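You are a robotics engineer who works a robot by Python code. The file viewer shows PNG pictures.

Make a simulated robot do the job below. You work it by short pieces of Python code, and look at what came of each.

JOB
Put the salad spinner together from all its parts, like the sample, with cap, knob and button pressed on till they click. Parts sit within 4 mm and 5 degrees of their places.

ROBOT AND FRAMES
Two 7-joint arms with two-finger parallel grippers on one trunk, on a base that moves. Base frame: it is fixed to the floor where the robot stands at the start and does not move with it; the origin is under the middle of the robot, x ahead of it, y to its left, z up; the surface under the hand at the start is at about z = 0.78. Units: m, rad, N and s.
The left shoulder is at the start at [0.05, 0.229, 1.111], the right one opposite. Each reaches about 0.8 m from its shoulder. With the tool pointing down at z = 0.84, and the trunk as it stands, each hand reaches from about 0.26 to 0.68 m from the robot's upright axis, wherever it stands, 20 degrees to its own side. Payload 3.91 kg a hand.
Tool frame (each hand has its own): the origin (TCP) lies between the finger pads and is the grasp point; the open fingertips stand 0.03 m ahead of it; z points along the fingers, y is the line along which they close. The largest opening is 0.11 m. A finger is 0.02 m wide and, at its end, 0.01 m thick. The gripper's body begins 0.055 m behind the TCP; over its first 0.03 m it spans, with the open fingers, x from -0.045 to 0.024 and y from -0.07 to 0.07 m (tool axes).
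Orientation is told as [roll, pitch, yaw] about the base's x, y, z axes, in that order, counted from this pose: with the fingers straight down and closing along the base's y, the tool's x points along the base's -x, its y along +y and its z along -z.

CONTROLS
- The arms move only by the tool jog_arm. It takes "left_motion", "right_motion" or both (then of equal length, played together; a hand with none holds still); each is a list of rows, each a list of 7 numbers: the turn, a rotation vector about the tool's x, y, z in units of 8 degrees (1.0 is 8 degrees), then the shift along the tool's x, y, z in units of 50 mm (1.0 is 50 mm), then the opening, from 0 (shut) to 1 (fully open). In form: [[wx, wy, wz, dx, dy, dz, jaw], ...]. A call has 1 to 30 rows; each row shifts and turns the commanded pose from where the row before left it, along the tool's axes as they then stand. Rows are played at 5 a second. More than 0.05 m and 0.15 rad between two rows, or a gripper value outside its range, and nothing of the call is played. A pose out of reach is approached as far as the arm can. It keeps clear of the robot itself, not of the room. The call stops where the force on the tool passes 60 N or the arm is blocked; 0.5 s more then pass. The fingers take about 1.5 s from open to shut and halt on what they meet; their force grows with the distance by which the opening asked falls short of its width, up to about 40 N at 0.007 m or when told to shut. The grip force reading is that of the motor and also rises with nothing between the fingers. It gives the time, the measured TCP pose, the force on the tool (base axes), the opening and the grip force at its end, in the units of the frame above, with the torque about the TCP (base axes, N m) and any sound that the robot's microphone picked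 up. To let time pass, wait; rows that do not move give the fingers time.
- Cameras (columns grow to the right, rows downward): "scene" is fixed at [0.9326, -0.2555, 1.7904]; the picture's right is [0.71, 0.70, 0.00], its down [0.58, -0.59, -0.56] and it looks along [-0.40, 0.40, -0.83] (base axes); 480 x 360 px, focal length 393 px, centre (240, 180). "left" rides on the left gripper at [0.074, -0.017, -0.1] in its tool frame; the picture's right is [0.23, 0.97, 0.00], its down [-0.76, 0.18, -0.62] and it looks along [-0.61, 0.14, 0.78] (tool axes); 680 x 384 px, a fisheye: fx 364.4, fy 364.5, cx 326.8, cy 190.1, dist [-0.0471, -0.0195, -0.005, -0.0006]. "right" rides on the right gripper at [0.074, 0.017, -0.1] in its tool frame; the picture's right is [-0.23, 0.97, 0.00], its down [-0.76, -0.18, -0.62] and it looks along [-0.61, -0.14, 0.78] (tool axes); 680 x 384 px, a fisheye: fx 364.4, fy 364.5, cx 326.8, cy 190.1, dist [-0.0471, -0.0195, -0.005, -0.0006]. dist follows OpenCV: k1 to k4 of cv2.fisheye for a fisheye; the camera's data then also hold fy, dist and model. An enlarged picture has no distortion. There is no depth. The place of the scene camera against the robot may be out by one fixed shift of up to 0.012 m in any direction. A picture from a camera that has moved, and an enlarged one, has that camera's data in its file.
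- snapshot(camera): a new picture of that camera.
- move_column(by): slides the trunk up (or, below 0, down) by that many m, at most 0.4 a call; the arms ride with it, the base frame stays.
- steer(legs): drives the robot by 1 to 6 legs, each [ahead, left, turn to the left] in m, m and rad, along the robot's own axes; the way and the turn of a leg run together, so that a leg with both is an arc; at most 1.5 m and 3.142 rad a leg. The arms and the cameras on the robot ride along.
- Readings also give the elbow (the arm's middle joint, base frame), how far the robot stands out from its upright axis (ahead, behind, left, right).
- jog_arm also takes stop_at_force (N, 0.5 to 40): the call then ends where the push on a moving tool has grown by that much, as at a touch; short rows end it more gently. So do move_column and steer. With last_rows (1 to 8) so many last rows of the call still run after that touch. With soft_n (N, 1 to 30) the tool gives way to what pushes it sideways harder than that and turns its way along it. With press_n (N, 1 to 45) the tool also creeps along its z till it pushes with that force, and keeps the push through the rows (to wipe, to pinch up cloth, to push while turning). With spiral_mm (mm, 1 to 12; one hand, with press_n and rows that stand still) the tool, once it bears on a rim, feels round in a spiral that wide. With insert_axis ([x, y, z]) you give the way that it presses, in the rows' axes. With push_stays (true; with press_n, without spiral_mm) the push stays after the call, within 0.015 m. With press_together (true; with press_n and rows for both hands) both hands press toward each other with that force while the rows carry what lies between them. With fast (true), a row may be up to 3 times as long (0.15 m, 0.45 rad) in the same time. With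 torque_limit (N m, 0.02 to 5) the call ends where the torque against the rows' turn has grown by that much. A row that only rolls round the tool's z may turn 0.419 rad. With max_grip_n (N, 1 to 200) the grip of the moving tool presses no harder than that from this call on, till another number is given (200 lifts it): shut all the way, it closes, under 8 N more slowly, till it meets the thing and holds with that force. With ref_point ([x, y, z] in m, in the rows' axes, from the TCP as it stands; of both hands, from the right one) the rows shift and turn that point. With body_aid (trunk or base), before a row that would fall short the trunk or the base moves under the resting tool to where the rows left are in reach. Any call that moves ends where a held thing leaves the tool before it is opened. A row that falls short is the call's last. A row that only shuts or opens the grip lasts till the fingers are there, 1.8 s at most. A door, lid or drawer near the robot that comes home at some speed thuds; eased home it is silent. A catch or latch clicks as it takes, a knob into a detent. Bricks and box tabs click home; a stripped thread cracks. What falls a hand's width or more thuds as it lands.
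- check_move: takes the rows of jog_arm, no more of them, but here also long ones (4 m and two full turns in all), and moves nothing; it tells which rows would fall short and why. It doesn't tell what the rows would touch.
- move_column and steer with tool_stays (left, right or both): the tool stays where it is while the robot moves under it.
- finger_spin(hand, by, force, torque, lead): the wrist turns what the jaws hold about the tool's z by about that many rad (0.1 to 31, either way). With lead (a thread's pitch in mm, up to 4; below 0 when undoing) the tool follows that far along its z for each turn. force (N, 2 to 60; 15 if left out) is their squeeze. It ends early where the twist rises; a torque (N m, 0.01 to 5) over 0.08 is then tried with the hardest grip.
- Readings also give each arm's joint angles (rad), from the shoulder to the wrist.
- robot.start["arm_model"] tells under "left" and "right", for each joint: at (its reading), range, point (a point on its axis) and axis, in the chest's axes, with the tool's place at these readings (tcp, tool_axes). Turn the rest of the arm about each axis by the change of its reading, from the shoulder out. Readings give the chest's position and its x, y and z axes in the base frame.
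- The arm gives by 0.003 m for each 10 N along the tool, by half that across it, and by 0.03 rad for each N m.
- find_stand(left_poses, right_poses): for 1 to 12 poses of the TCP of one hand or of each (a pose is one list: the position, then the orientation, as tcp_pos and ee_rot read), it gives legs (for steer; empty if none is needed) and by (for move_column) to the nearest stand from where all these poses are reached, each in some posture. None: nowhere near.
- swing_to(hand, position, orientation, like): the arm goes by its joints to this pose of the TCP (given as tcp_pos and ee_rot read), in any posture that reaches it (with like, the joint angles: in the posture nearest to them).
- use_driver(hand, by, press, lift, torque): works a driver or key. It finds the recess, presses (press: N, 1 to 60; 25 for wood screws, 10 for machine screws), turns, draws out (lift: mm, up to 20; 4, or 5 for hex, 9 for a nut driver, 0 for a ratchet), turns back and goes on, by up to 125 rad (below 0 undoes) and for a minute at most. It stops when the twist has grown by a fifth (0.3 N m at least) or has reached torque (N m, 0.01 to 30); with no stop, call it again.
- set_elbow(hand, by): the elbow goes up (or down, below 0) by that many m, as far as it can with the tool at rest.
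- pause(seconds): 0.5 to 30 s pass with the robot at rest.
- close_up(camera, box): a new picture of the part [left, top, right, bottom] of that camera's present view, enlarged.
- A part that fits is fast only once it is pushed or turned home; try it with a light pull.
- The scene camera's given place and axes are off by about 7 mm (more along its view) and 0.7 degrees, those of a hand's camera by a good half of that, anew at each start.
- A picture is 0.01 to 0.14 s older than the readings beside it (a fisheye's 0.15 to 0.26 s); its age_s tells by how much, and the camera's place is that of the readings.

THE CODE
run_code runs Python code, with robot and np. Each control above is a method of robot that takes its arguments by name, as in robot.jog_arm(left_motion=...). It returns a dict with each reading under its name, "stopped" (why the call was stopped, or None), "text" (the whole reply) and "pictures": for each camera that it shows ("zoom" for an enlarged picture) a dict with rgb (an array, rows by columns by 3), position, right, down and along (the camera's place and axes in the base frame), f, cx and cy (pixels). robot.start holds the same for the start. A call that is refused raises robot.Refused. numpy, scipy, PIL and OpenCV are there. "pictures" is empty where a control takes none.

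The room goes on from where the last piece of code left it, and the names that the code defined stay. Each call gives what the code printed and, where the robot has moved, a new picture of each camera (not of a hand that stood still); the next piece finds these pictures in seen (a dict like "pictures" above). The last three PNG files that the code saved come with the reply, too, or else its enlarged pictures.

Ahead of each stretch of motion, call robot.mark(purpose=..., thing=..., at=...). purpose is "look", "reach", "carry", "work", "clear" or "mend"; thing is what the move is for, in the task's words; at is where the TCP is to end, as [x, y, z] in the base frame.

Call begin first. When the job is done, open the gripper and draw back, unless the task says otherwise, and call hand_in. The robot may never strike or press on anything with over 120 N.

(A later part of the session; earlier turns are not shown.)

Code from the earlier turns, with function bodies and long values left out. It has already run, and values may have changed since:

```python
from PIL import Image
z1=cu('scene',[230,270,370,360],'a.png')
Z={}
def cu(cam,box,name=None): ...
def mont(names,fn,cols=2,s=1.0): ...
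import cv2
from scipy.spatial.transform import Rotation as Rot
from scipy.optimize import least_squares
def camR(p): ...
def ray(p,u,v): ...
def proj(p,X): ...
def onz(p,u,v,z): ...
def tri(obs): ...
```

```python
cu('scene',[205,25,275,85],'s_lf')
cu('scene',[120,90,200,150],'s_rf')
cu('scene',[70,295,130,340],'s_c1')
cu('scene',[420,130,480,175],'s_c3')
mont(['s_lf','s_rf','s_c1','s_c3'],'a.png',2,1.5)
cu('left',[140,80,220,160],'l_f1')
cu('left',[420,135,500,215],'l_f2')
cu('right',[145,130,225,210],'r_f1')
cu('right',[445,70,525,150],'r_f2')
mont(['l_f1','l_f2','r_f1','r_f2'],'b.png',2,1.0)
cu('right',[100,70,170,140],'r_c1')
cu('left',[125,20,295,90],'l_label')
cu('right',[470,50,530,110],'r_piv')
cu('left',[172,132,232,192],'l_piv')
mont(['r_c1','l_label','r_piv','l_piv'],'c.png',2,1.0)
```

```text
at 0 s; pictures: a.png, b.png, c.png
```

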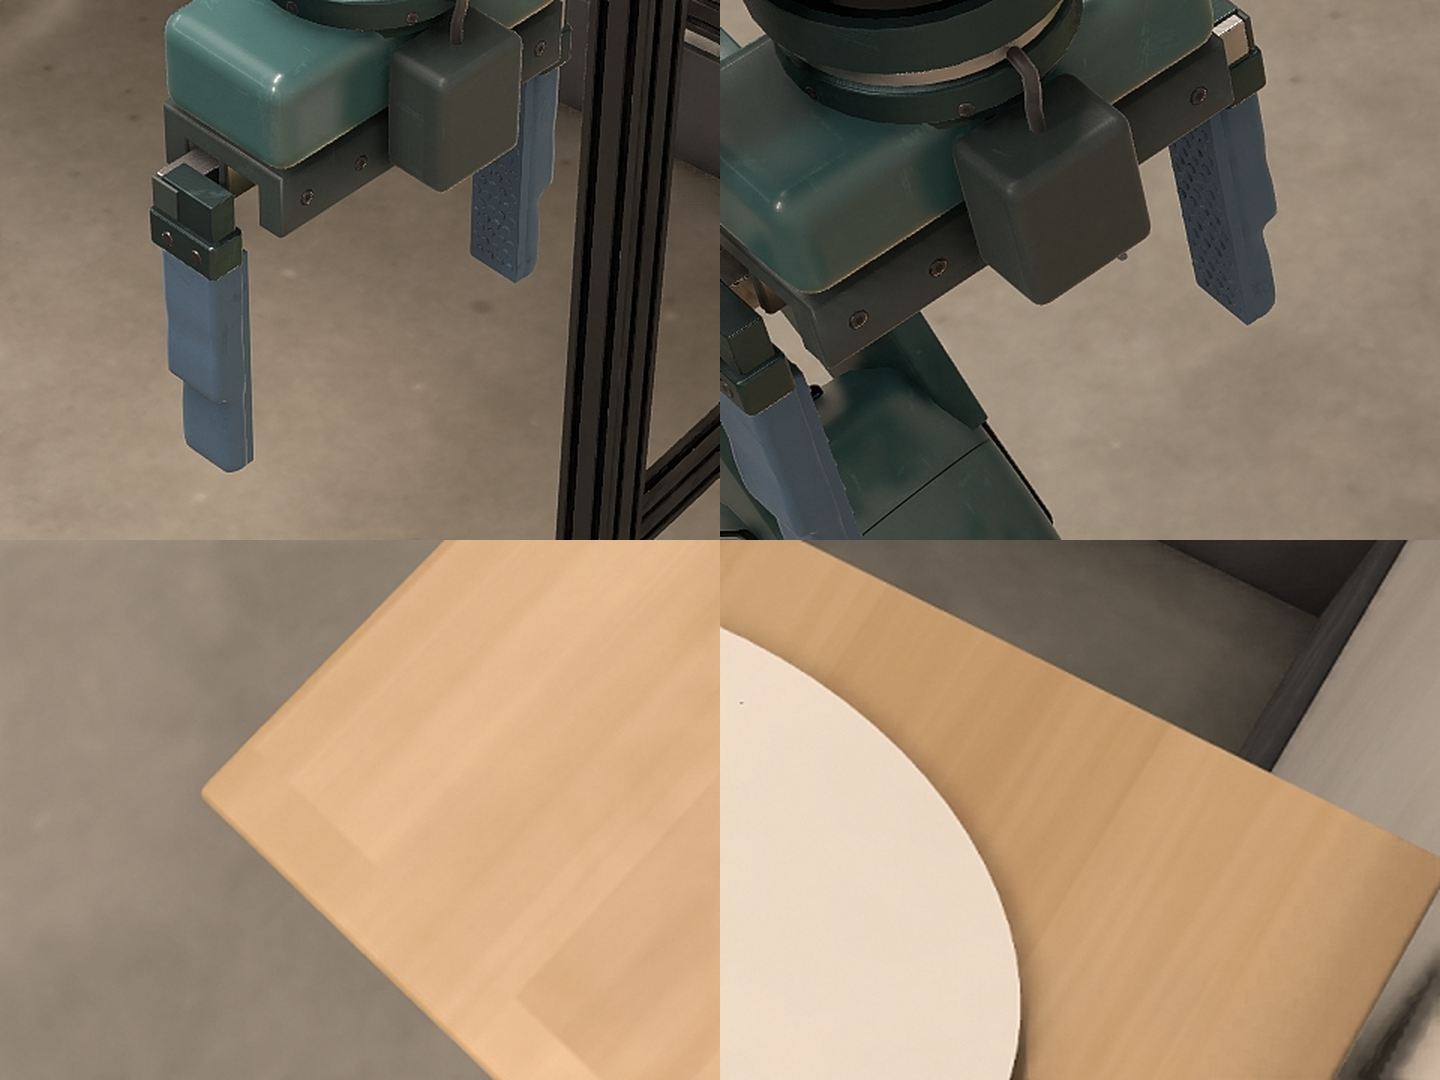

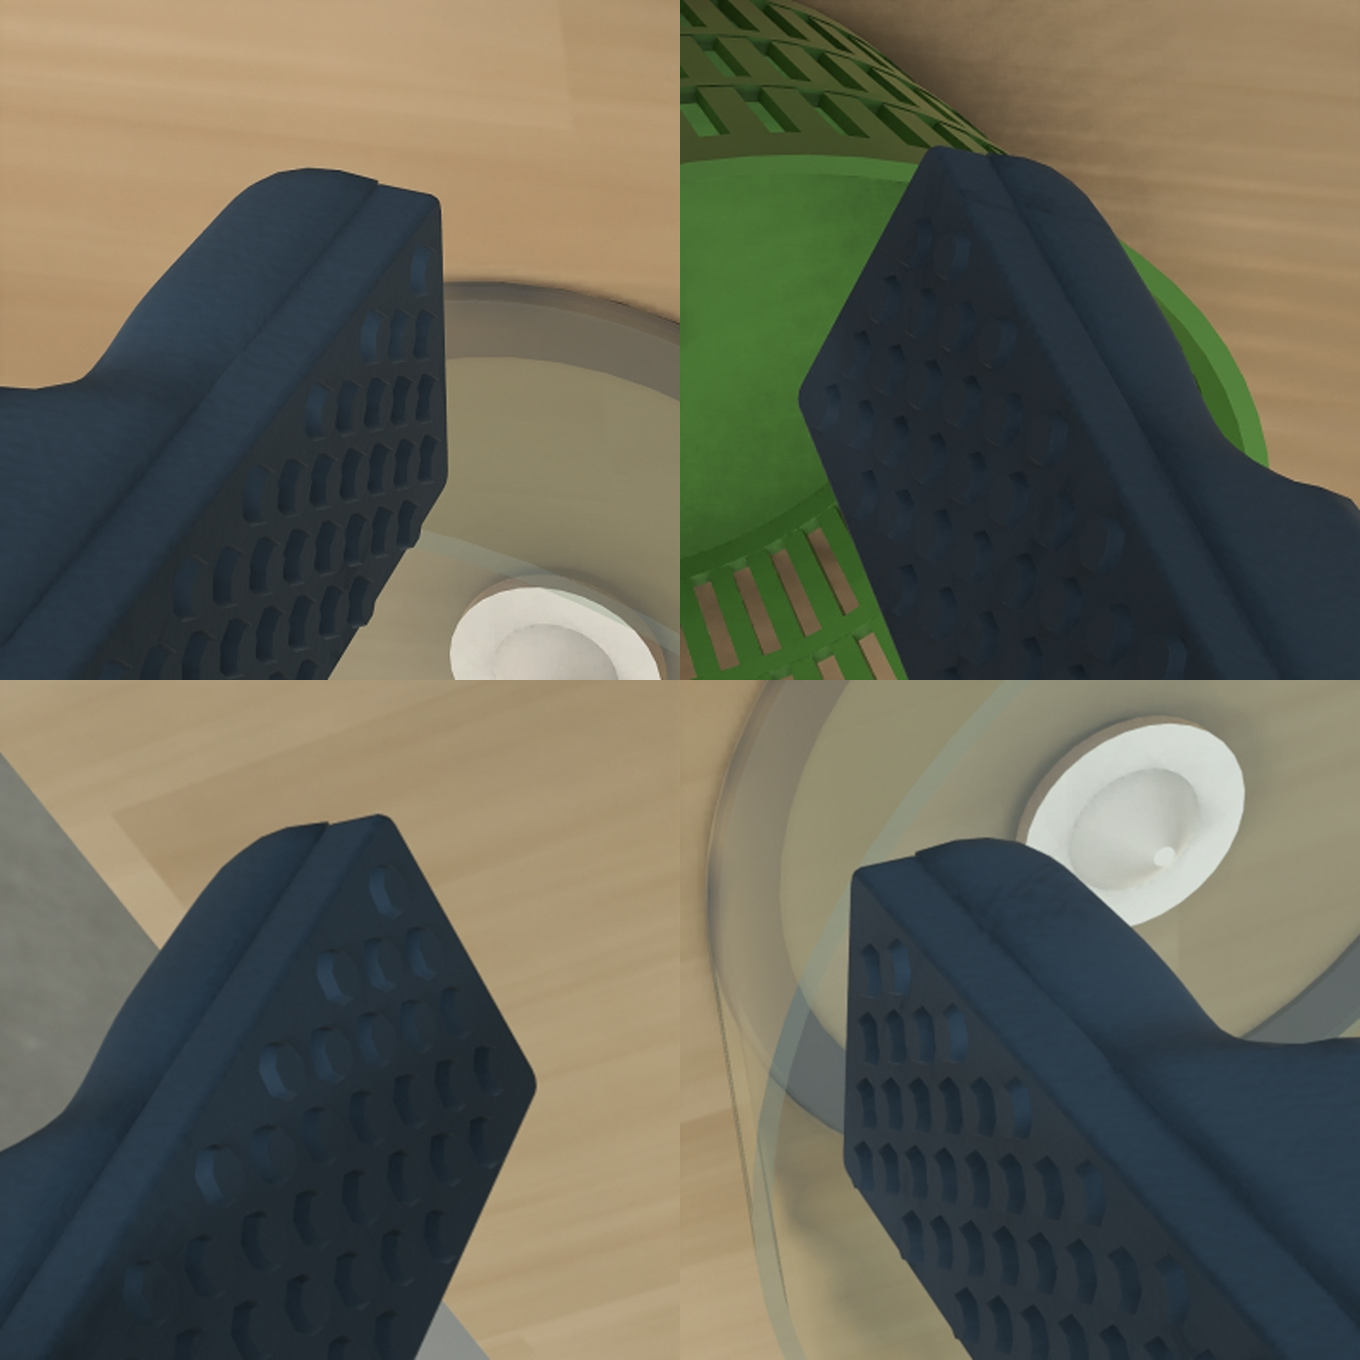

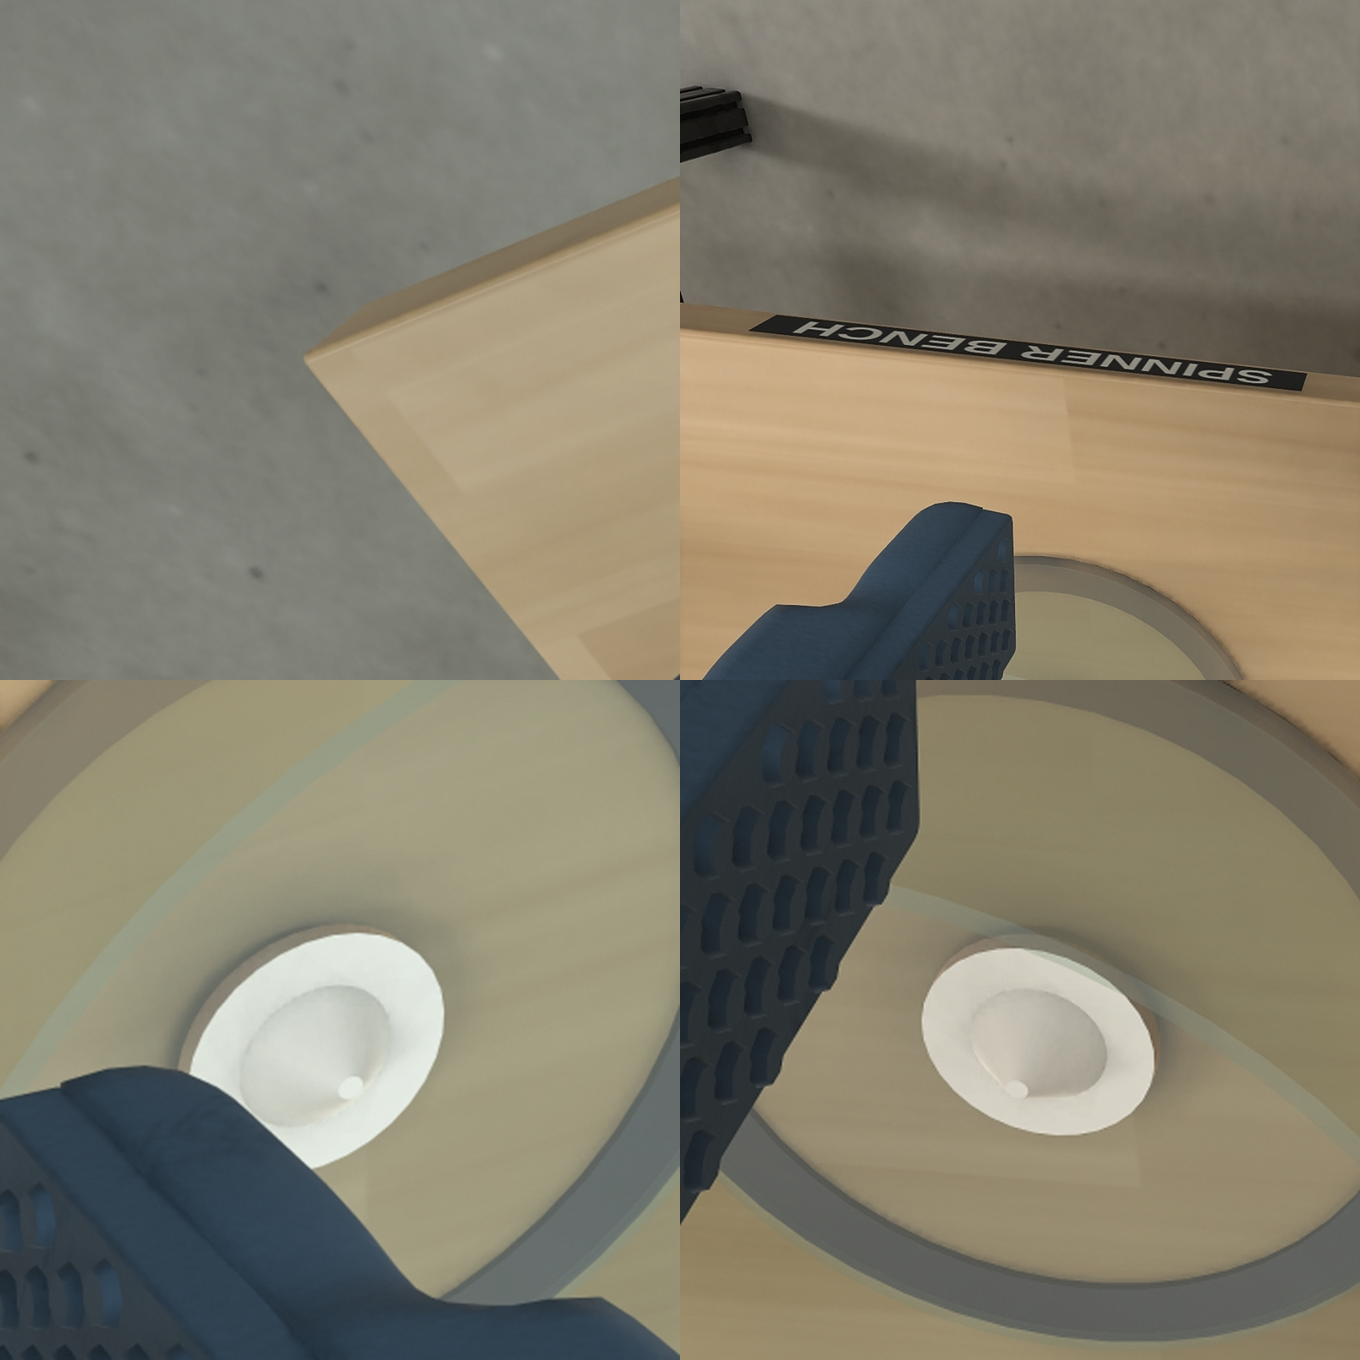

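```python
R0=np.diag([-1.,1.,-1.])
def Rtool(rpy): return Rot.from_euler('xyz',rpy).as_matrix()@R0
def rpy_of(R): return Rot.from_matrix(R@R0).as_euler('xyz')
ST=robot.start
for k,p in Z.items():
    p['cam']={'s':'scene','l':'left','r':'right'}[k[0]]; p['st']=0
STATES={0:ST}
OBS=[] # (pic name, point id, u, v, sigma px)
def ob(name,pid,u,v,off=(0,0),s=1.0,sig=1.0): OBS.append((name,pid,(u-off[0])/s,(v-off[1])/s,sig))
ob('s_lf',('F','left',1,1),471,256,s=1.5);ob('s_lf',('F','left',-1,1),516,283,s=1.5);ob('s_lf',('F','left',-1,-1),253,462,s=1.5)
ob('s_rf',('F','right',1,1),1197,284,(720,0),1.5);ob('s_rf',('F','right',-1,1),1247,325,(720,0),1.5)
ob('l_f1',('F','left',1,-1),441,196,sig=2);ob('l_f1',('F','left',-1,-1),448,485,sig=2)
ob('l_f2',('F','left',1,1),932,144,(680,0),sig=2);ob('l_f2',('F','left',-1,1),797,398,(680,0),sig=2)
ob('r_f1',('F','right',1,-1),388,812,(0,680),sig=2);ob('r_f1',('F','right',-1,-1),538,1085,(0,680),sig=2)
ob('r_f2',('F','right',1,1),852,870,(680,680),sig=2);ob('r_f2',('F','right',-1,1),843,1167,(680,680),sig=2)
ob('s_c1','c1',201,794,(0,540),1.5,3);ob('r_c1','c1',304,358,sig=3)
ob('s_c1','T1',517,996,(0,540),1.5,2);ob('r_f1','T1',112,814,(0,680),sig=2);ob('r_c1','T1',577,636,sig=2)
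ob('s_c1','T2',378,864,(0,540),1.5,2);ob('r_c1','T2',464,492,sig=2)
ob('s_button','c2',921,738,(680,680),sig=2);ob('l_button','c2',540,957,(0,680),sig=2)
ob('s_button','button',907,865,(680,680),sig=1.5);ob('l_button','button',208,1092,(0,680),sig=2)
ob('s_small','pinion',270,723,s=2.5);ob('s_small','knob',757,594,s=2.5);ob('s_small','cap',505,150,s=2.5)
ob('r_small','pinion',179,447);ob('r_small','knob',492,615,sig=2);ob('r_small','cap',484,151)
ob('l_small','pinion',928,359,(680,0));ob('l_small','knob',1096,501,(680,0),sig=2);ob('l_small','cap',1102,297,(680,0))
ob('s_gear','gear',1073,792,(720,540),1.5);ob('s_gear','pin',992,884,(720,540),1.5)
ob('r_gear','gear',340.5,1045,(0,680));ob('r_gear','pin',227,1125,(0,680))
ob('s_bowl','piv',1061,873.5,(720,540),1.5,.6);ob('r_piv','piv',350.5,1088,(0,680));ob('l_piv','piv',1017,1089,(680,680))
ob('s_basket','bcone',323.5,900,(0,540),1.5);ob('l_basket','bcone',267,954,(0,680))
ob('s_lid','lhole',360.5,257.5,s=1.5);ob('s_lid','lring',365.5,131,s=1.5);ob('s_lid','lpost',378,337,s=1.5)
ob('r_lid','lhole',947.5,376.5,(680,0));ob('r_lid','lring',1063,329,(680,0));ob('r_lid','lpost',886,433,(680,0),sig=1.5)
CAMS=['scene','left','right']
CAL={c:np.zeros(6) for c in CAMS}
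def corr(p,cal=None):
    c=(cal or CAL)[p['cam']]
    R=camR(p) # rows: cam axes; correction in camera frame
    R2=Rot.from_rotvec(c[3:]).as_matrix().T@R
    q=dict(p);q['position']=p['position']+R.T@c[:3];q['right'],q['down'],q['along']=R2
    return q
def BA(verbose=True,extra=None):
    global CAL,PTS,FG
    ids=sorted({o[1] for o in OBS if isinstance(o[1],str)})
    X0=[tri([(corr(Z[o[0]]),o[2],o[3]) for o in OBS if o[1]==i])[0] for i in ids]
    x0=np.r_[np.concatenate([CAL[c] for c in CAMS]),0.01,0.0,0.03,0.78,np.ravel(X0)]
    def res(x,show=False):
        cal={c:x[6*i:6*i+6] for i,c in enumerate(CAMS)};w,dg,tz,zt=x[18:22]
        P={i:x[22+3*k:25+3*k] for k,i in enumerate(ids)}
        r=[];cache={}
        for n,pid,u,v,sig in OBS:
            if n not in cache: cache[n]=corr(Z[n],cal)
            p=cache[n]
            if isinstance(pid,str): X=P[pid]; sg=sig
            else:
                S=STATES[p['st']];h=pid[1]
                X=np.array(S[h+'_tcp_pos'])+Rtool(S[h+'_ee_rot'])@np.array([pid[2]*w,pid[3]*(S[h+'_finger_gap']/2+dg),tz])
                sg=np.hypot(sig,0.0004*p['f']/np.linalg.norm(X-p['position']))
            e=proj(p,X)[0]-[u,v]
            if show: print(n,pid,e.round(1))
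            r+=list(e/sg)
        r+=list(cal['scene'][:3]/0.009)+list(cal['scene'][3:]/0.009)
        for c in ['left','right']: r+=list(cal[c][:3]/0.003)+list(cal[c][3:]/0.006)
        r+=[(w-0.01)/0.002,dg/0.0005,(tz-0.03)/0.002,(zt-0.78)/0.005]
        for i in ids:
            if i[0]=='T': r.append((P[i][2]-zt)/0.0002)
            if i in('c1','c2'): r.append((P[i][2]-zt+0.001)/0.001)
        return np.array(r)
    s=least_squares(res,x0,x_scale=0.001,loss='soft_l1')
    x=s.x;CAL={c:x[6*i:6*i+6] for i,c in enumerate(CAMS)};FG=x[18:22]
    PTS={i:x[22+3*k:25+3*k] for k,i in enumerate(ids)}
    if verbose: res(x,True)
    print(s.cost,CAL,FG)
    for i in ids: print(i,PTS[i])
BA()
for k in ['l_f1','l_f2','l_piv','r_f1','r_piv']: print(Z[k]['position'],Z[k]['right'])
```

```text
s_lf ('F', 'left', 1, 1) [-0.4 -0.9]
s_lf ('F', 'left', -1, 1) [0.2 0.4]
s_lf ('F', 'left', -1, -1) [ 0.4 -0.1]
s_rf ('F', 'right', 1, 1) [-0.5  0. ]
s_rf ('F', 'right', -1, 1) [0.1 0.5]
l_f1 ('F', 'left', 1, -1) [-0.5  2.3]
l_f1 ('F', 'left', -1, -1) [-0.6 -1.3]
l_f2 ('F', 'left', 1, 1) [-0.5 -0.1]
l_f2 ('F', 'left', -1, 1) [ 0.5 -0.6]
r_f1 ('F', 'right', 1, -1) [0.6 0.3]
r_f1 ('F', 'right', -1, -1) [ 1.4 -2.4]
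r_f2 ('F', 'right', 1, 1) [-0.6  0.4]
r_f2 ('F', 'right', -1, 1) [0.5 0.9]
s_c1 c1 [ 0.9 -0.4]
r_c1 c1 [-0.8  0.4]
s_c1 T1 [0. 0.]
r_f1 T1 [-0.1  0.5]
r_c1 T1 [ 0.1 -0.7]
s_c1 T2 [ 0. -0.]
r_c1 T2 [-0.  0.]
s_button c2 [ 0.8 -0.6]
l_button c2 [-0.5 -0.6]
s_button button [-0.5  0.7]
l_button button [0.9 0.7]
s_small pinion [-0.4 -0.2]
s_small knob [-0.1  0.3]
s_small cap [-0.2 -0. ]
r_small pinion [0.  0.3]
r_small knob [ 1.2 -1. ]
r_small cap [0. 0.]
l_small pinion [ 0.3 -0.4]
l_small knob [-1.5  1.1]
l_small cap [0.1 0. ]
s_gear gear [ 0.1 -0.1]
s_gear pin [ 0.3 -0.2]
r_gear gear [-0.1 -0. ]
r_gear pin [-0.3 -0. ]
s_bowl piv [-0.   0.1]
r_piv piv [ 0. -0.]
l_piv piv [-0.  0.]
s_basket bcone [-0.  0.]
l_basket bcone [0. 0.]
s_lid lhole [-0.   0.1]
s_lid lring [-0.2  0.7]
s_lid lpost [ 0.1 -0.5]
r_lid lhole [0.1 0. ]
r_lid lring [0.5 0.1]
r_lid lpost [-1.1 -0.1]
9.69479298863424 {'scene': array([ 0.0038,  0.0033,  0.0105, -0.0063, -0.003 , -0.0001]), 'left': array([-0.0012,  0.    , -0.0007, -0.0017,  0.0084,  0.0062]), 'right': array([ 0.0002,  0.001 ,  0.01  , -0.0008, -0.0034, -0.0008])} [0.0097 0.001  0.0289 0.7793]
T1 [ 0.5545 -0.3117  0.7793]
T2 [ 0.5125 -0.3168  0.7793]
bcone [0.5176 0.52   0.799 ]
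button [0.4022 0.6698 0.7995]
c1 [ 0.4741 -0.3345  0.7781]
c2 [0.3429 0.7609 0.7784]
cap [ 0.4739 -0.0516  0.7923]
gear [0.6802 0.0163 0.7887]
knob [ 0.5792 -0.079   0.8145]
lhole [0.7814 0.6398 0.7902]
lpost [0.8095 0.5928 0.8116]
lring [0.7495 0.6921 0.795 ]
pin [ 0.6857 -0.0111  0.8029]
pinion [ 0.5275 -0.1495  0.7895]
piv [0.5673 0.2318 0.8051]
[0.2559 0.3385 1.1996] [-0.2262  0.974  -0.0026]
[0.2559 0.3385 1.1996] [-0.2262  0.974  -0.0026]
[0.2559 0.3385 1.1996] [-0.2262  0.974  -0.0026]
[0.3428 0.0259 1.2573] [0.2272 0.9738 0.0001]
[0.3428 0.0259 1.2573] [0.2272 0.9738 0.0001]
at 0 s; pictures: none, as the robot has not moved
```

```python
def C(n): return corr(Z[n])
def pp(pts,off=(0,0),s=1.0): return (np.array(pts,float)-off)/s
def fitcirc(views,c0,r0,fix=None):
    # views: [(name, pts)], horizontal circle; fix: dict of index->value for x,y,z,r
    fix=fix or {}
    x0=np.r_[c0,r0].astype(float)
    for k,v in fix.items(): x0[k]=v
    free=[i for i in range(4) if i not in fix]
    rays=[(C(n)['position'],ray(C(n),*q)) for n,pts in views for q in pts]
    def res(y):
        x=x0.copy();x[free]=y
        return np.array([np.linalg.norm((o+d*(x[2]-o[2])/d[2])[:2]-x[:2])-x[3] for o,d in rays])*1000
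    s=least_squares(res,x0[free],x_scale=0.001,loss='soft_l1',f_scale=0.3);x=x0.copy();x[free]=s.x
    return x,np.round(np.std(s.fun),2)
print('basket rim outer',fitcirc([('s_basket',pp([(113,752),(330,600),(602,800),(400,962),(200,632),(500,649),(200,897),(550,909)],(0,540),1.5)),('l_basket',pp([(44,1090),(260,1252),(410,857),(580,1000),(200,905),(100,1207)],(0,680)))],[.52,.52,.88],.09))
print('bowl rim outer',fitcirc([('s_bowl',pp([(830,755),(1065,565),(1322,780),(1080,975),(900,910),(1250,922)],(720,540),1.5)),('r_bowl',pp([(1040,901),(1166,1010),(1070,1197),(800,1274)],(680,680))),('l_bowl',pp([(1266,1185),(980,901),(1230,1285)],(680,680)))],[.567,.232,.9],.1))
print('lid edge',fitcirc([('s_lid',pp([(66,210),(295,36),(662,320),(440,503),(200,427),(550,128)],s=1.5)),('r_lid',pp([(769,438),(842,490),(1160,275),(1102,229),(1000,442)],(680,0)))],[.78,.64,.79],.1))
print('lid hole',fitcirc([('s_lid2',pp([(318.5,268),(355,242),(403,282),(370,308)],s=1.5))],[.78,.64,.79],.01,{2:0.7902}))
print('lid ring outer',fitcirc([('s_lid2',pp([(310,95),(360,59),(427,110),(378,146)],s=1.5))],[.75,.69,.795],.015,{2:0.7955}))
print('lid ring inner',fitcirc([('s_lid2',pp([(320,98),(362,72),(411,110),(376,138)],s=1.5))],[.75,.69,.795],.012,{2:0.7955}))
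print('lid washer',fitcirc([('s_lid2',pp([(319,420),(370,460),(406,432),(335,448)],s=1.5))],[.81,.59,.791],.012,{2:0.791}))
for z in [0.785,0.79,0.795]:
    print('plate edge',fitcirc([('s_plate',pp([(804,220),(1020,30),(1358,320),(1135,523),(900,428)],(720,0),1.5))],[.83,.36,.79],.1,{2:z}))
for z in [0.81,0.82,0.825,0.83]: print('hex top',onz(C('s_plate2'),*pp((1104,190),(720,0),1.5),z))
print('basket bottom',fitcirc([('s_basket',pp([(330,1069),(200,1030),(450,1031)],(0,540),1.5)),('l_basket',pp([(290,772),(150,822),(400,805)],(0,680)))],[.52,.52,.78],.07))
print('bowl ring inner',fitcirc([('s_bowl',pp([(916,900),(1055,783),(1200,910),(1065,1026)],(720,540),1.5)),('l_bowl',pp([(1000,811),(1205,975),(1072,1085)],(680,680)))],[.567,.232,.78],.07))
for z in [0.92,0.93,0.94,0.95]:
    Z['s_samp0']=dict(z1,cam='scene',st=0)
    print('sample lid',fitcirc([('s_samp0',pp([(39,315),(222,131),(438,355),(100,181),(380,209)]))],[.85,0,.93],.1,{2:z}))
```

```text
basket rim outer (array([0.5185, 0.5202, 0.8762, 0.0962]), np.float64(1.7))
bowl rim outer (array([0.568 , 0.2317, 0.9048, 0.1111]), np.float64(0.51))
lid edge (array([0.7813, 0.64  , 0.7899, 0.1143]), np.float64(0.63))
lid hole (array([0.7815, 0.6398, 0.7902, 0.0119]), np.float64(0.02))
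lid ring outer (array([0.7495, 0.6926, 0.7955, 0.0168]), np.float64(0.15))
lid ring inner (array([0.7494, 0.6911, 0.7955, 0.0129]), np.float64(0.26))
lid washer (array([0.8105, 0.5929, 0.791 , 0.012 ]), np.float64(0.15))
plate edge (array([0.8497, 0.3646, 0.785 , 0.0959]), np.float64(0.21))
plate edge (array([0.8501, 0.3615, 0.79  , 0.0954]), np.float64(0.21))
plate edge (array([0.8505, 0.3584, 0.795 , 0.0949]), np.float64(0.21))
hex top [0.8487 0.3706 0.81  ]
hex top [0.8496 0.3642 0.82  ]
hex top [0.85  0.361 0.825]
hex top [0.8504 0.3578 0.83  ]
basket bottom (array([0.5168, 0.5232, 0.7741, 0.0723]), np.float64(1.29))
bowl ring inner (array([0.5673, 0.2319, 0.7798, 0.0698]), np.float64(0.28))
sample lid (array([ 0.9057, -0.0554,  0.92  ,  0.1179]), np.float64(0.4))
sample lid (array([ 0.906 , -0.0576,  0.93  ,  0.1165]), np.float64(0.39))
sample lid (array([ 0.9064, -0.0599,  0.94  ,  0.1152]), np.float64(0.39))
sample lid (array([ 0.9067, -0.0622,  0.95  ,  0.1138]), np.float64(0.38))
at 0 s; pictures: none, as the robot has not moved
```

```python
L=[[0.52,0.61,0.89,0,0,0],[0.85,0.362,0.825,0,0,0],[0.81,0.593,0.82,0,0,0.5],[0.402,0.67,0.815,0,0,0],[0.567,0.232,0.95,0,0,0]]
Rr=[[0.68,0.016,0.81,0,0,0],[0.579,-0.079,0.82,0,0,0],[0.5275,-0.1495,0.81,0,0,0],[0.474,-0.052,0.81,0,0,0],[0.567,0.232,0.95,0,0,0]]
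r=robot.find_stand(left_poses=L,right_poses=Rr);print(r['text'])
p=cu('scene',[0,60,240,280]);Image.fromarray(p['rgb']).resize((1200,900),Image.LANCZOS).save('a.png')
p=cu('left',[0,0,340,120]);Image.fromarray(p['rgb']).save('b.png')
print(p['f'])
```

```text
legs: [[0.225, 0.225, 0.0], [0.0, 0.0, -0.262]]
by: -0.1
311.2
at 0 s; pictures: scene, a.png, b.png
```

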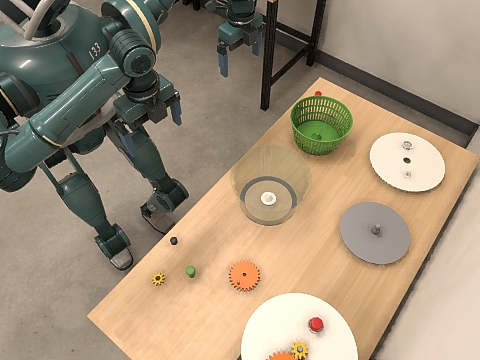

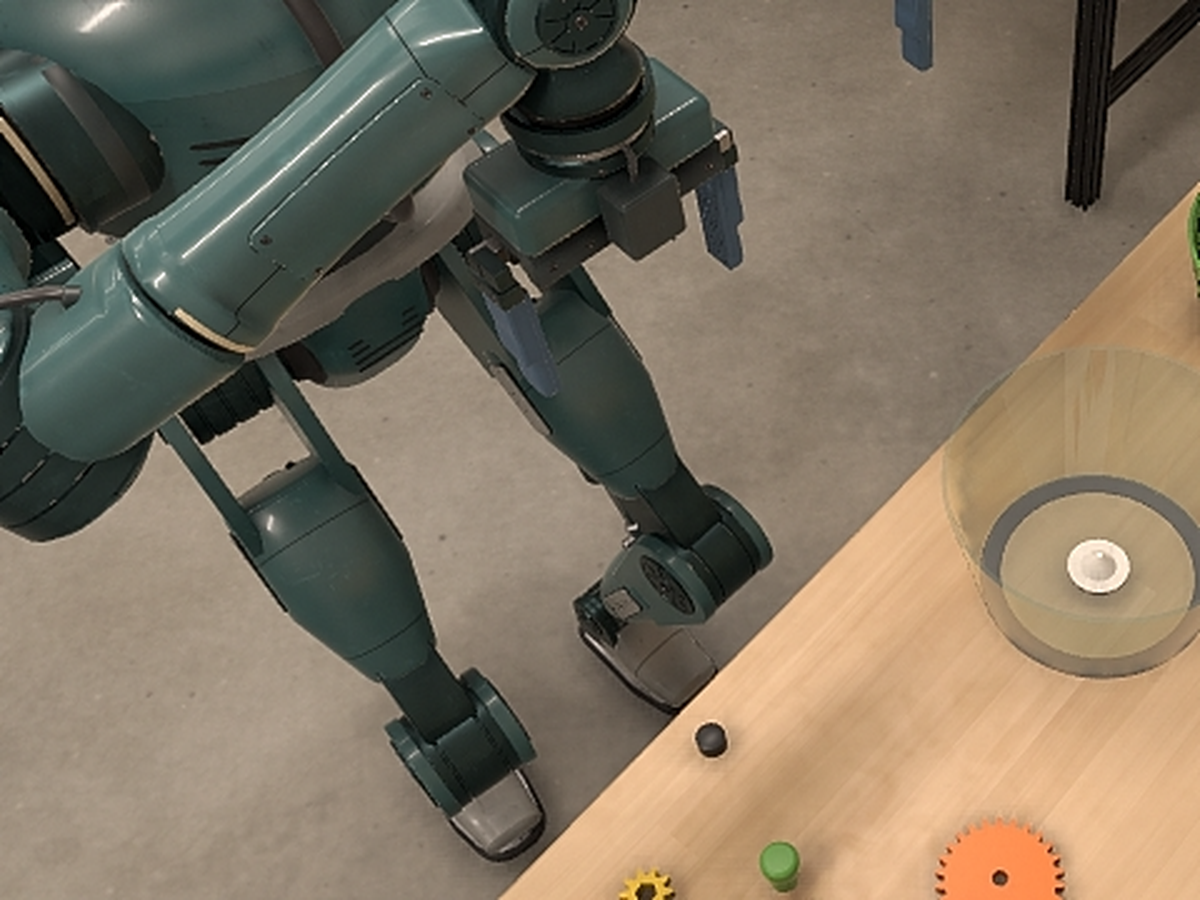

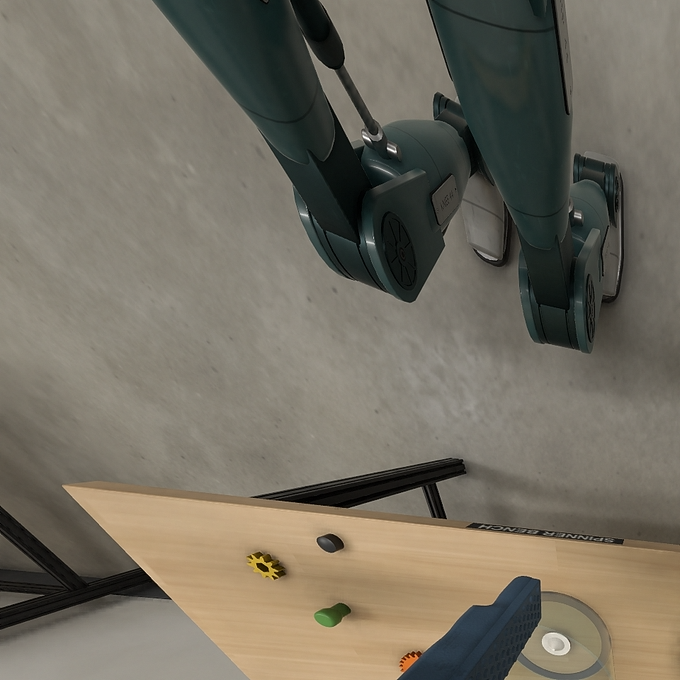

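```python
def zoom(cam,box,name):
    p=cu(cam,box,name);p['cam']=cam;p['st']=max(STATES);return p
p=corr(zoom('scene',[0,60,240,280],'s_body'))
def ony(p,u,v,y):
    d=ray(p,u,v);return p['position']+d*(y-p['position'][1])/d[1]
print('pelvis',ony(p,385/2.5,368/2.5,0),'belly',ony(p,365/2.5,305/2.5,0),'knee',ony(p,490/2.5,785/2.5,-0.11),ony(p,735/2.5,595/2.5,0.11),'thigh',ony(p,310/2.5,490/2.5,-0.11))
from scipy.ndimage import map_coordinates,gaussian_filter
def circ(x,n=180,a0=0,a1=2*np.pi):
    a=np.linspace(a0,a1,n,endpoint=False);return np.c_[x[0]+x[3]*np.cos(a),x[1]+x[3]*np.sin(a),np.full(n,x[2])]
def edgepts(name,x,feat,rng=6,sign=-1,n=180,thr=2,sm=0.8):
    p=C(name);im=gaussian_filter(feat(p['rgb'].astype(float)),sm)
    q=proj(p,circ(x,n));t=np.roll(q,-1,0)-np.roll(q,1,0);nn=np.c_[t[:,1],-t[:,0]];nn/=np.linalg.norm(nn,axis=1)[:,None]
    if np.mean(np.sum(nn*(q-q.mean(0)),1))<0: nn=-nn
    s=np.arange(-rng,rng+.01,.25);out=[]
    for a,b in zip(q,nn):
        P=a+s[:,None]*b
        if P.min()<1 or P[:,0].max()>im.shape[1]-1 or P[:,1].max()>im.shape[0]-1: continue
        g=np.gradient(map_coordinates(im,[P[:,1]-.5,P[:,0]-.5],order=1),.25);g=gaussian_filter(g,2)
        g=np.abs(g) if sign==0 else g*sign
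        k=np.argmax(g)
        if g[k]>thr and 0<k<len(s)-1: out.append(P[k])
    return np.array(out)
def overlay(name,curves=(),pts=(),s=1.5):
    p=C(name);im=np.array(Image.fromarray(p['rgb']).resize((int(p['rgb'].shape[1]*s),int(p['rgb'].shape[0]*s)),Image.LANCZOS))
    for X in curves:
        for u,v in proj(p,X):
            if abs(u)<5000 and abs(v)<5000: cv2.circle(im,(int(u*s),int(v*s)),1,(255,0,255),-1)
    for u,v in pts: cv2.circle(im,(int(u*s),int(v*s)),1,(0,0,255),-1)
    return im
def montim(ims,fn,cols=2):
    w=max(i.shape[1] for i in ims);h=max(i.shape[0] for i in ims);rows=(len(ims)+cols-1)//cols
    M=Image.new('RGB',(w*cols,h*rows))
    for k,i in enumerate(ims): M.paste(Image.fromarray(i),((k%cols)*w,(k//cols)*h))
    M.save(fn)
G=lambda a:a[...,1]
bk=np.array([0.5176,0.520,0.877,0.096]);bw=np.array([0.5673,0.2318,0.9048,0.1115])
montim([overlay('s_basket',[circ(bk,90)]),overlay('s_bowl',[circ(bw,90)]),overlay('l_basket',[circ(bk,90)],s=1),overlay('l_bowl',[circ(bw,90)],s=1),overlay('r_basket',[circ(bk,90)],s=1),overlay('r_bowl',[circ(bw,90)],s=1)],'a.png',2)
```

```text
pelvis [-0.0649  0.      0.6627] belly [-0.0318  0.      0.7752] knee [-0.0835 -0.11   -0.0963] [0.2529 0.11   0.5157] thigh [-0.0505 -0.11    0.6007]
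at 0 s; pictures: none, as the robot has not moved
```

View /workdir/runs/start0/a.png

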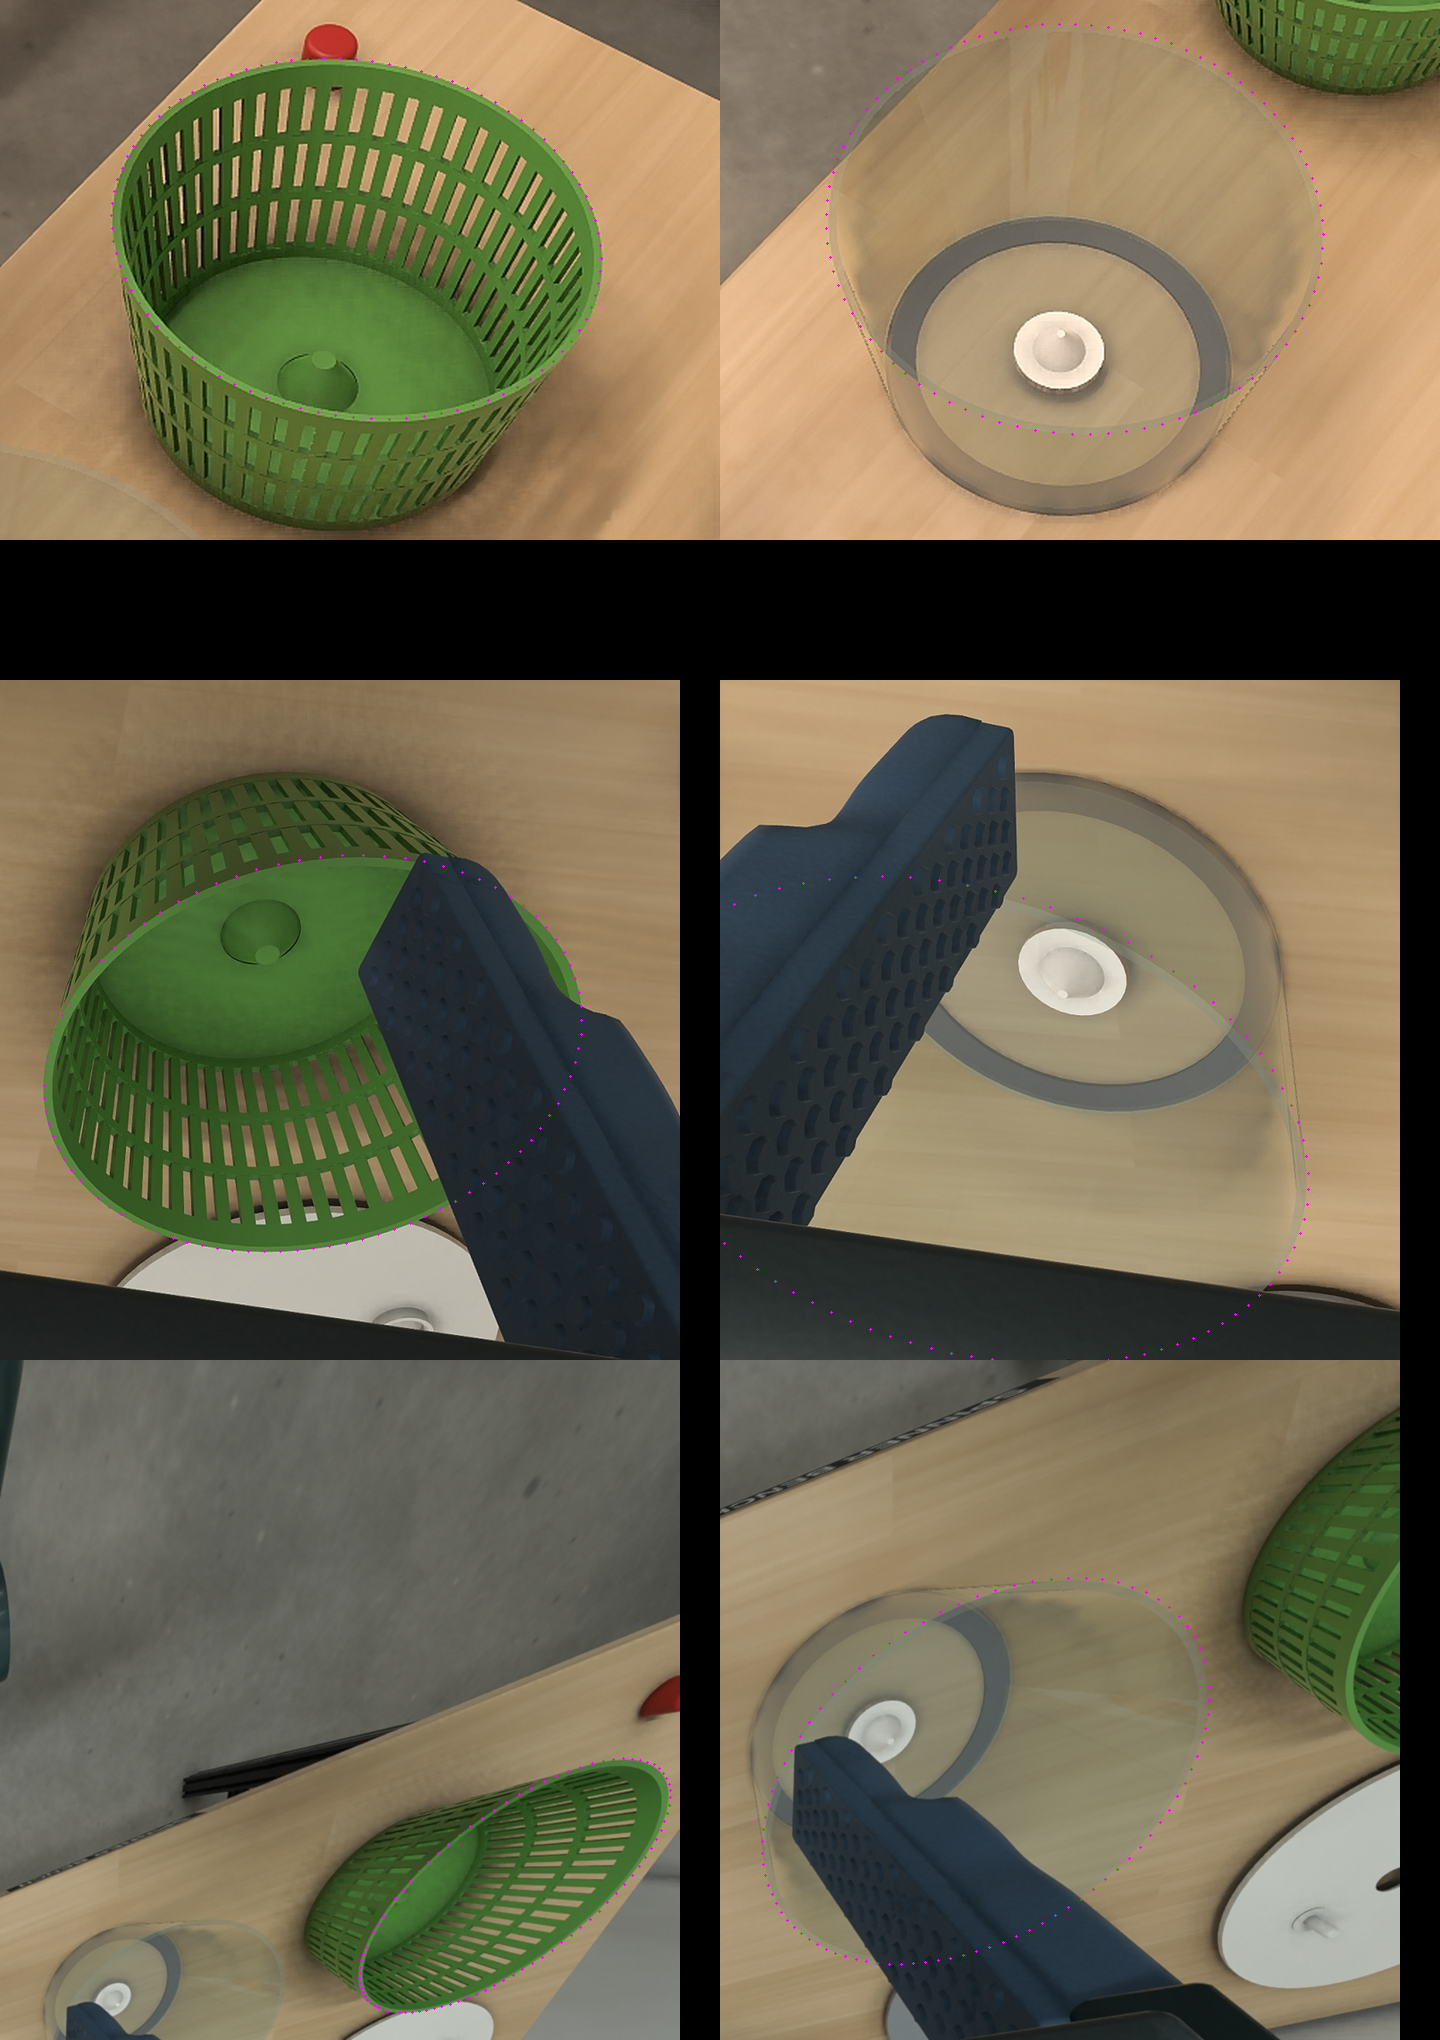

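```python
print('pivot disc',fitcirc([('r_piv',pp([(355,933),(444,1020),(315,1168),(190,1070),(250,980),(400,1115)],(0,680))),('l_piv',pp([(922,1020),(1015,948),(1155,1062),(1060,1135)],(680,680))),('s_bowl',pp([(1014,888),(1059,851),(1104.5,891),(1060,929)],(720,540),1.5))],[.567,.232,.79],.02))
print('pivot cone base',fitcirc([('r_piv',pp([(335,986),(240,1080),(390,1035),(290,1127)],(0,680))),('l_piv',pp([(971,1030),(1025,989),(1107,1055)],(680,680)))],[.567,.232,.79],.012))
print('basket cone base',fitcirc([('l_basket',pp([(220,934),(263,899),(301,928),(245,963)],(0,680))),('s_basket',pp([(277.5,922),(358,927),(305,893)],(0,540),1.5))],[.5176,.52,.785],.015))
def silh(name,pts,c):
    # for silhouette rays: list of (z, r) samples along each ray
    p=C(name);out=[]
    for q in pts:
        zs=np.linspace(.77,.92,151);d=ray(p,*q);X=p['position']+d*((zs-p['position'][2])/d[2])[:,None]
        out.append((zs,np.linalg.norm(X[:,:2]-c,axis=1)))
    return out
def slope_from(sil,rt,zt):
    return [round(float(np.max(((rt-r)/(zt-z))[z<zt-0.02])),3) for z,r in sil]
print('bowl slope',slope_from(silh('s_bowl',pp([(865,882),(885,930),(1240,940),(1260,912),(1070,1055)],(720,540),1.5),bw[:2]),0.111,0.9055),slope_from(silh('l_bowl',pp([(1250,1050),(1242,975)],(680,680)),bw[:2]),0.111,0.9055))
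print('basket slope',slope_from(silh('s_basket',pp([(138,910),(540,940),(330,1069)],(0,540),1.5),bk[:2]),0.0955,0.877),slope_from(silh('l_basket',pp([(290,772),(88,905)],(0,680)),bk[:2]),0.0955,0.877))
# finger profile in tool frame
def totool(S,h,X): return Rtool(S[h+'_ee_rot']).T@(X-np.array(S[h+'_tcp_pos']))
def ontoolx(name,u,v,x,h):
    p=C(name);S=STATES[p['st']];o=totool(S,h,p['position']);d=Rtool(S[h+'_ee_rot']).T@ray(p,u,v);return o+d*(x-o[0])/d[0]
for q in [(378,181),(310,168),(250,188),(140,305),(90,378),(0,388)]: print(q,ontoolx('l_f1',*q,0.008,'left'))
for q in [(720,826),(680,868)]: print(q,ontoolx('l_bowl',q[0]-680,q[1]-680,0.008,'left'))
for q in [(253,462),(232,472),(222,468),(186,443),(184,381),(169,370),(215,402)]: print(q,ontoolx('s_lf',q[0]/1.5,q[1]/1.5,-0.009 if q[0]>200 else 0.009,'left'))
ims=[overlay(n,[circ([*bw[:2],0.7825,0.086],90),circ([*bk[:2],0.7795,0.076],90)],s=s) for n,s in[('s_bowl',1.5),('s_basket',1.5),('l_bowl',1),('l_basket',1)]]
montim(ims,'o1.png')
```

```text
pivot disc (array([0.5673, 0.2319, 0.79  , 0.0221]), np.float64(0.21))
pivot cone base (array([0.5674, 0.2319, 0.79  , 0.0129]), np.float64(0.04))
basket cone base (array([0.5174, 0.5201, 0.7837, 0.017 ]), np.float64(0.16))
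bowl slope [0.205, 0.2, 0.219, 0.251, 0.227] [0.212, 0.203]
code9:13: RuntimeWarning: divide by zero encountered in divide
  return [round(float(np.max(((rt-r)/(zt-z))[z<zt-0.02])),3) for z,r in sil]
basket slope [0.226, 0.119, 0.273] [0.249, 0.214]
(378, 181) [ 0.008  -0.061   0.0328]
(310, 168) [ 0.008  -0.0648  0.0327]
(250, 188) [ 0.008  -0.0668  0.0287]
(140, 305) [ 0.008  -0.0668  0.0132]
(90, 378) [ 0.008  -0.0661  0.0052]
(0, 388) [ 0.008  -0.0693  0.0028]
(720, 826) [ 0.008  -0.0715  0.002 ]
(680, 868) [ 0.008  -0.0713 -0.006 ]
(253, 462) [-0.009  -0.0557  0.0296]
(232, 472) [-0.009  -0.0642  0.0281]
(222, 468) [-0.009  -0.0681  0.0242]
(186, 443) [ 0.009  -0.0656  0.0274]
(184, 381) [ 0.009  -0.065   0.0048]
(169, 370) [ 0.009  -0.0705 -0.0025]
(215, 402) [-0.009  -0.0696 -0.0011]
at 0 s; pictures: o1.png
```

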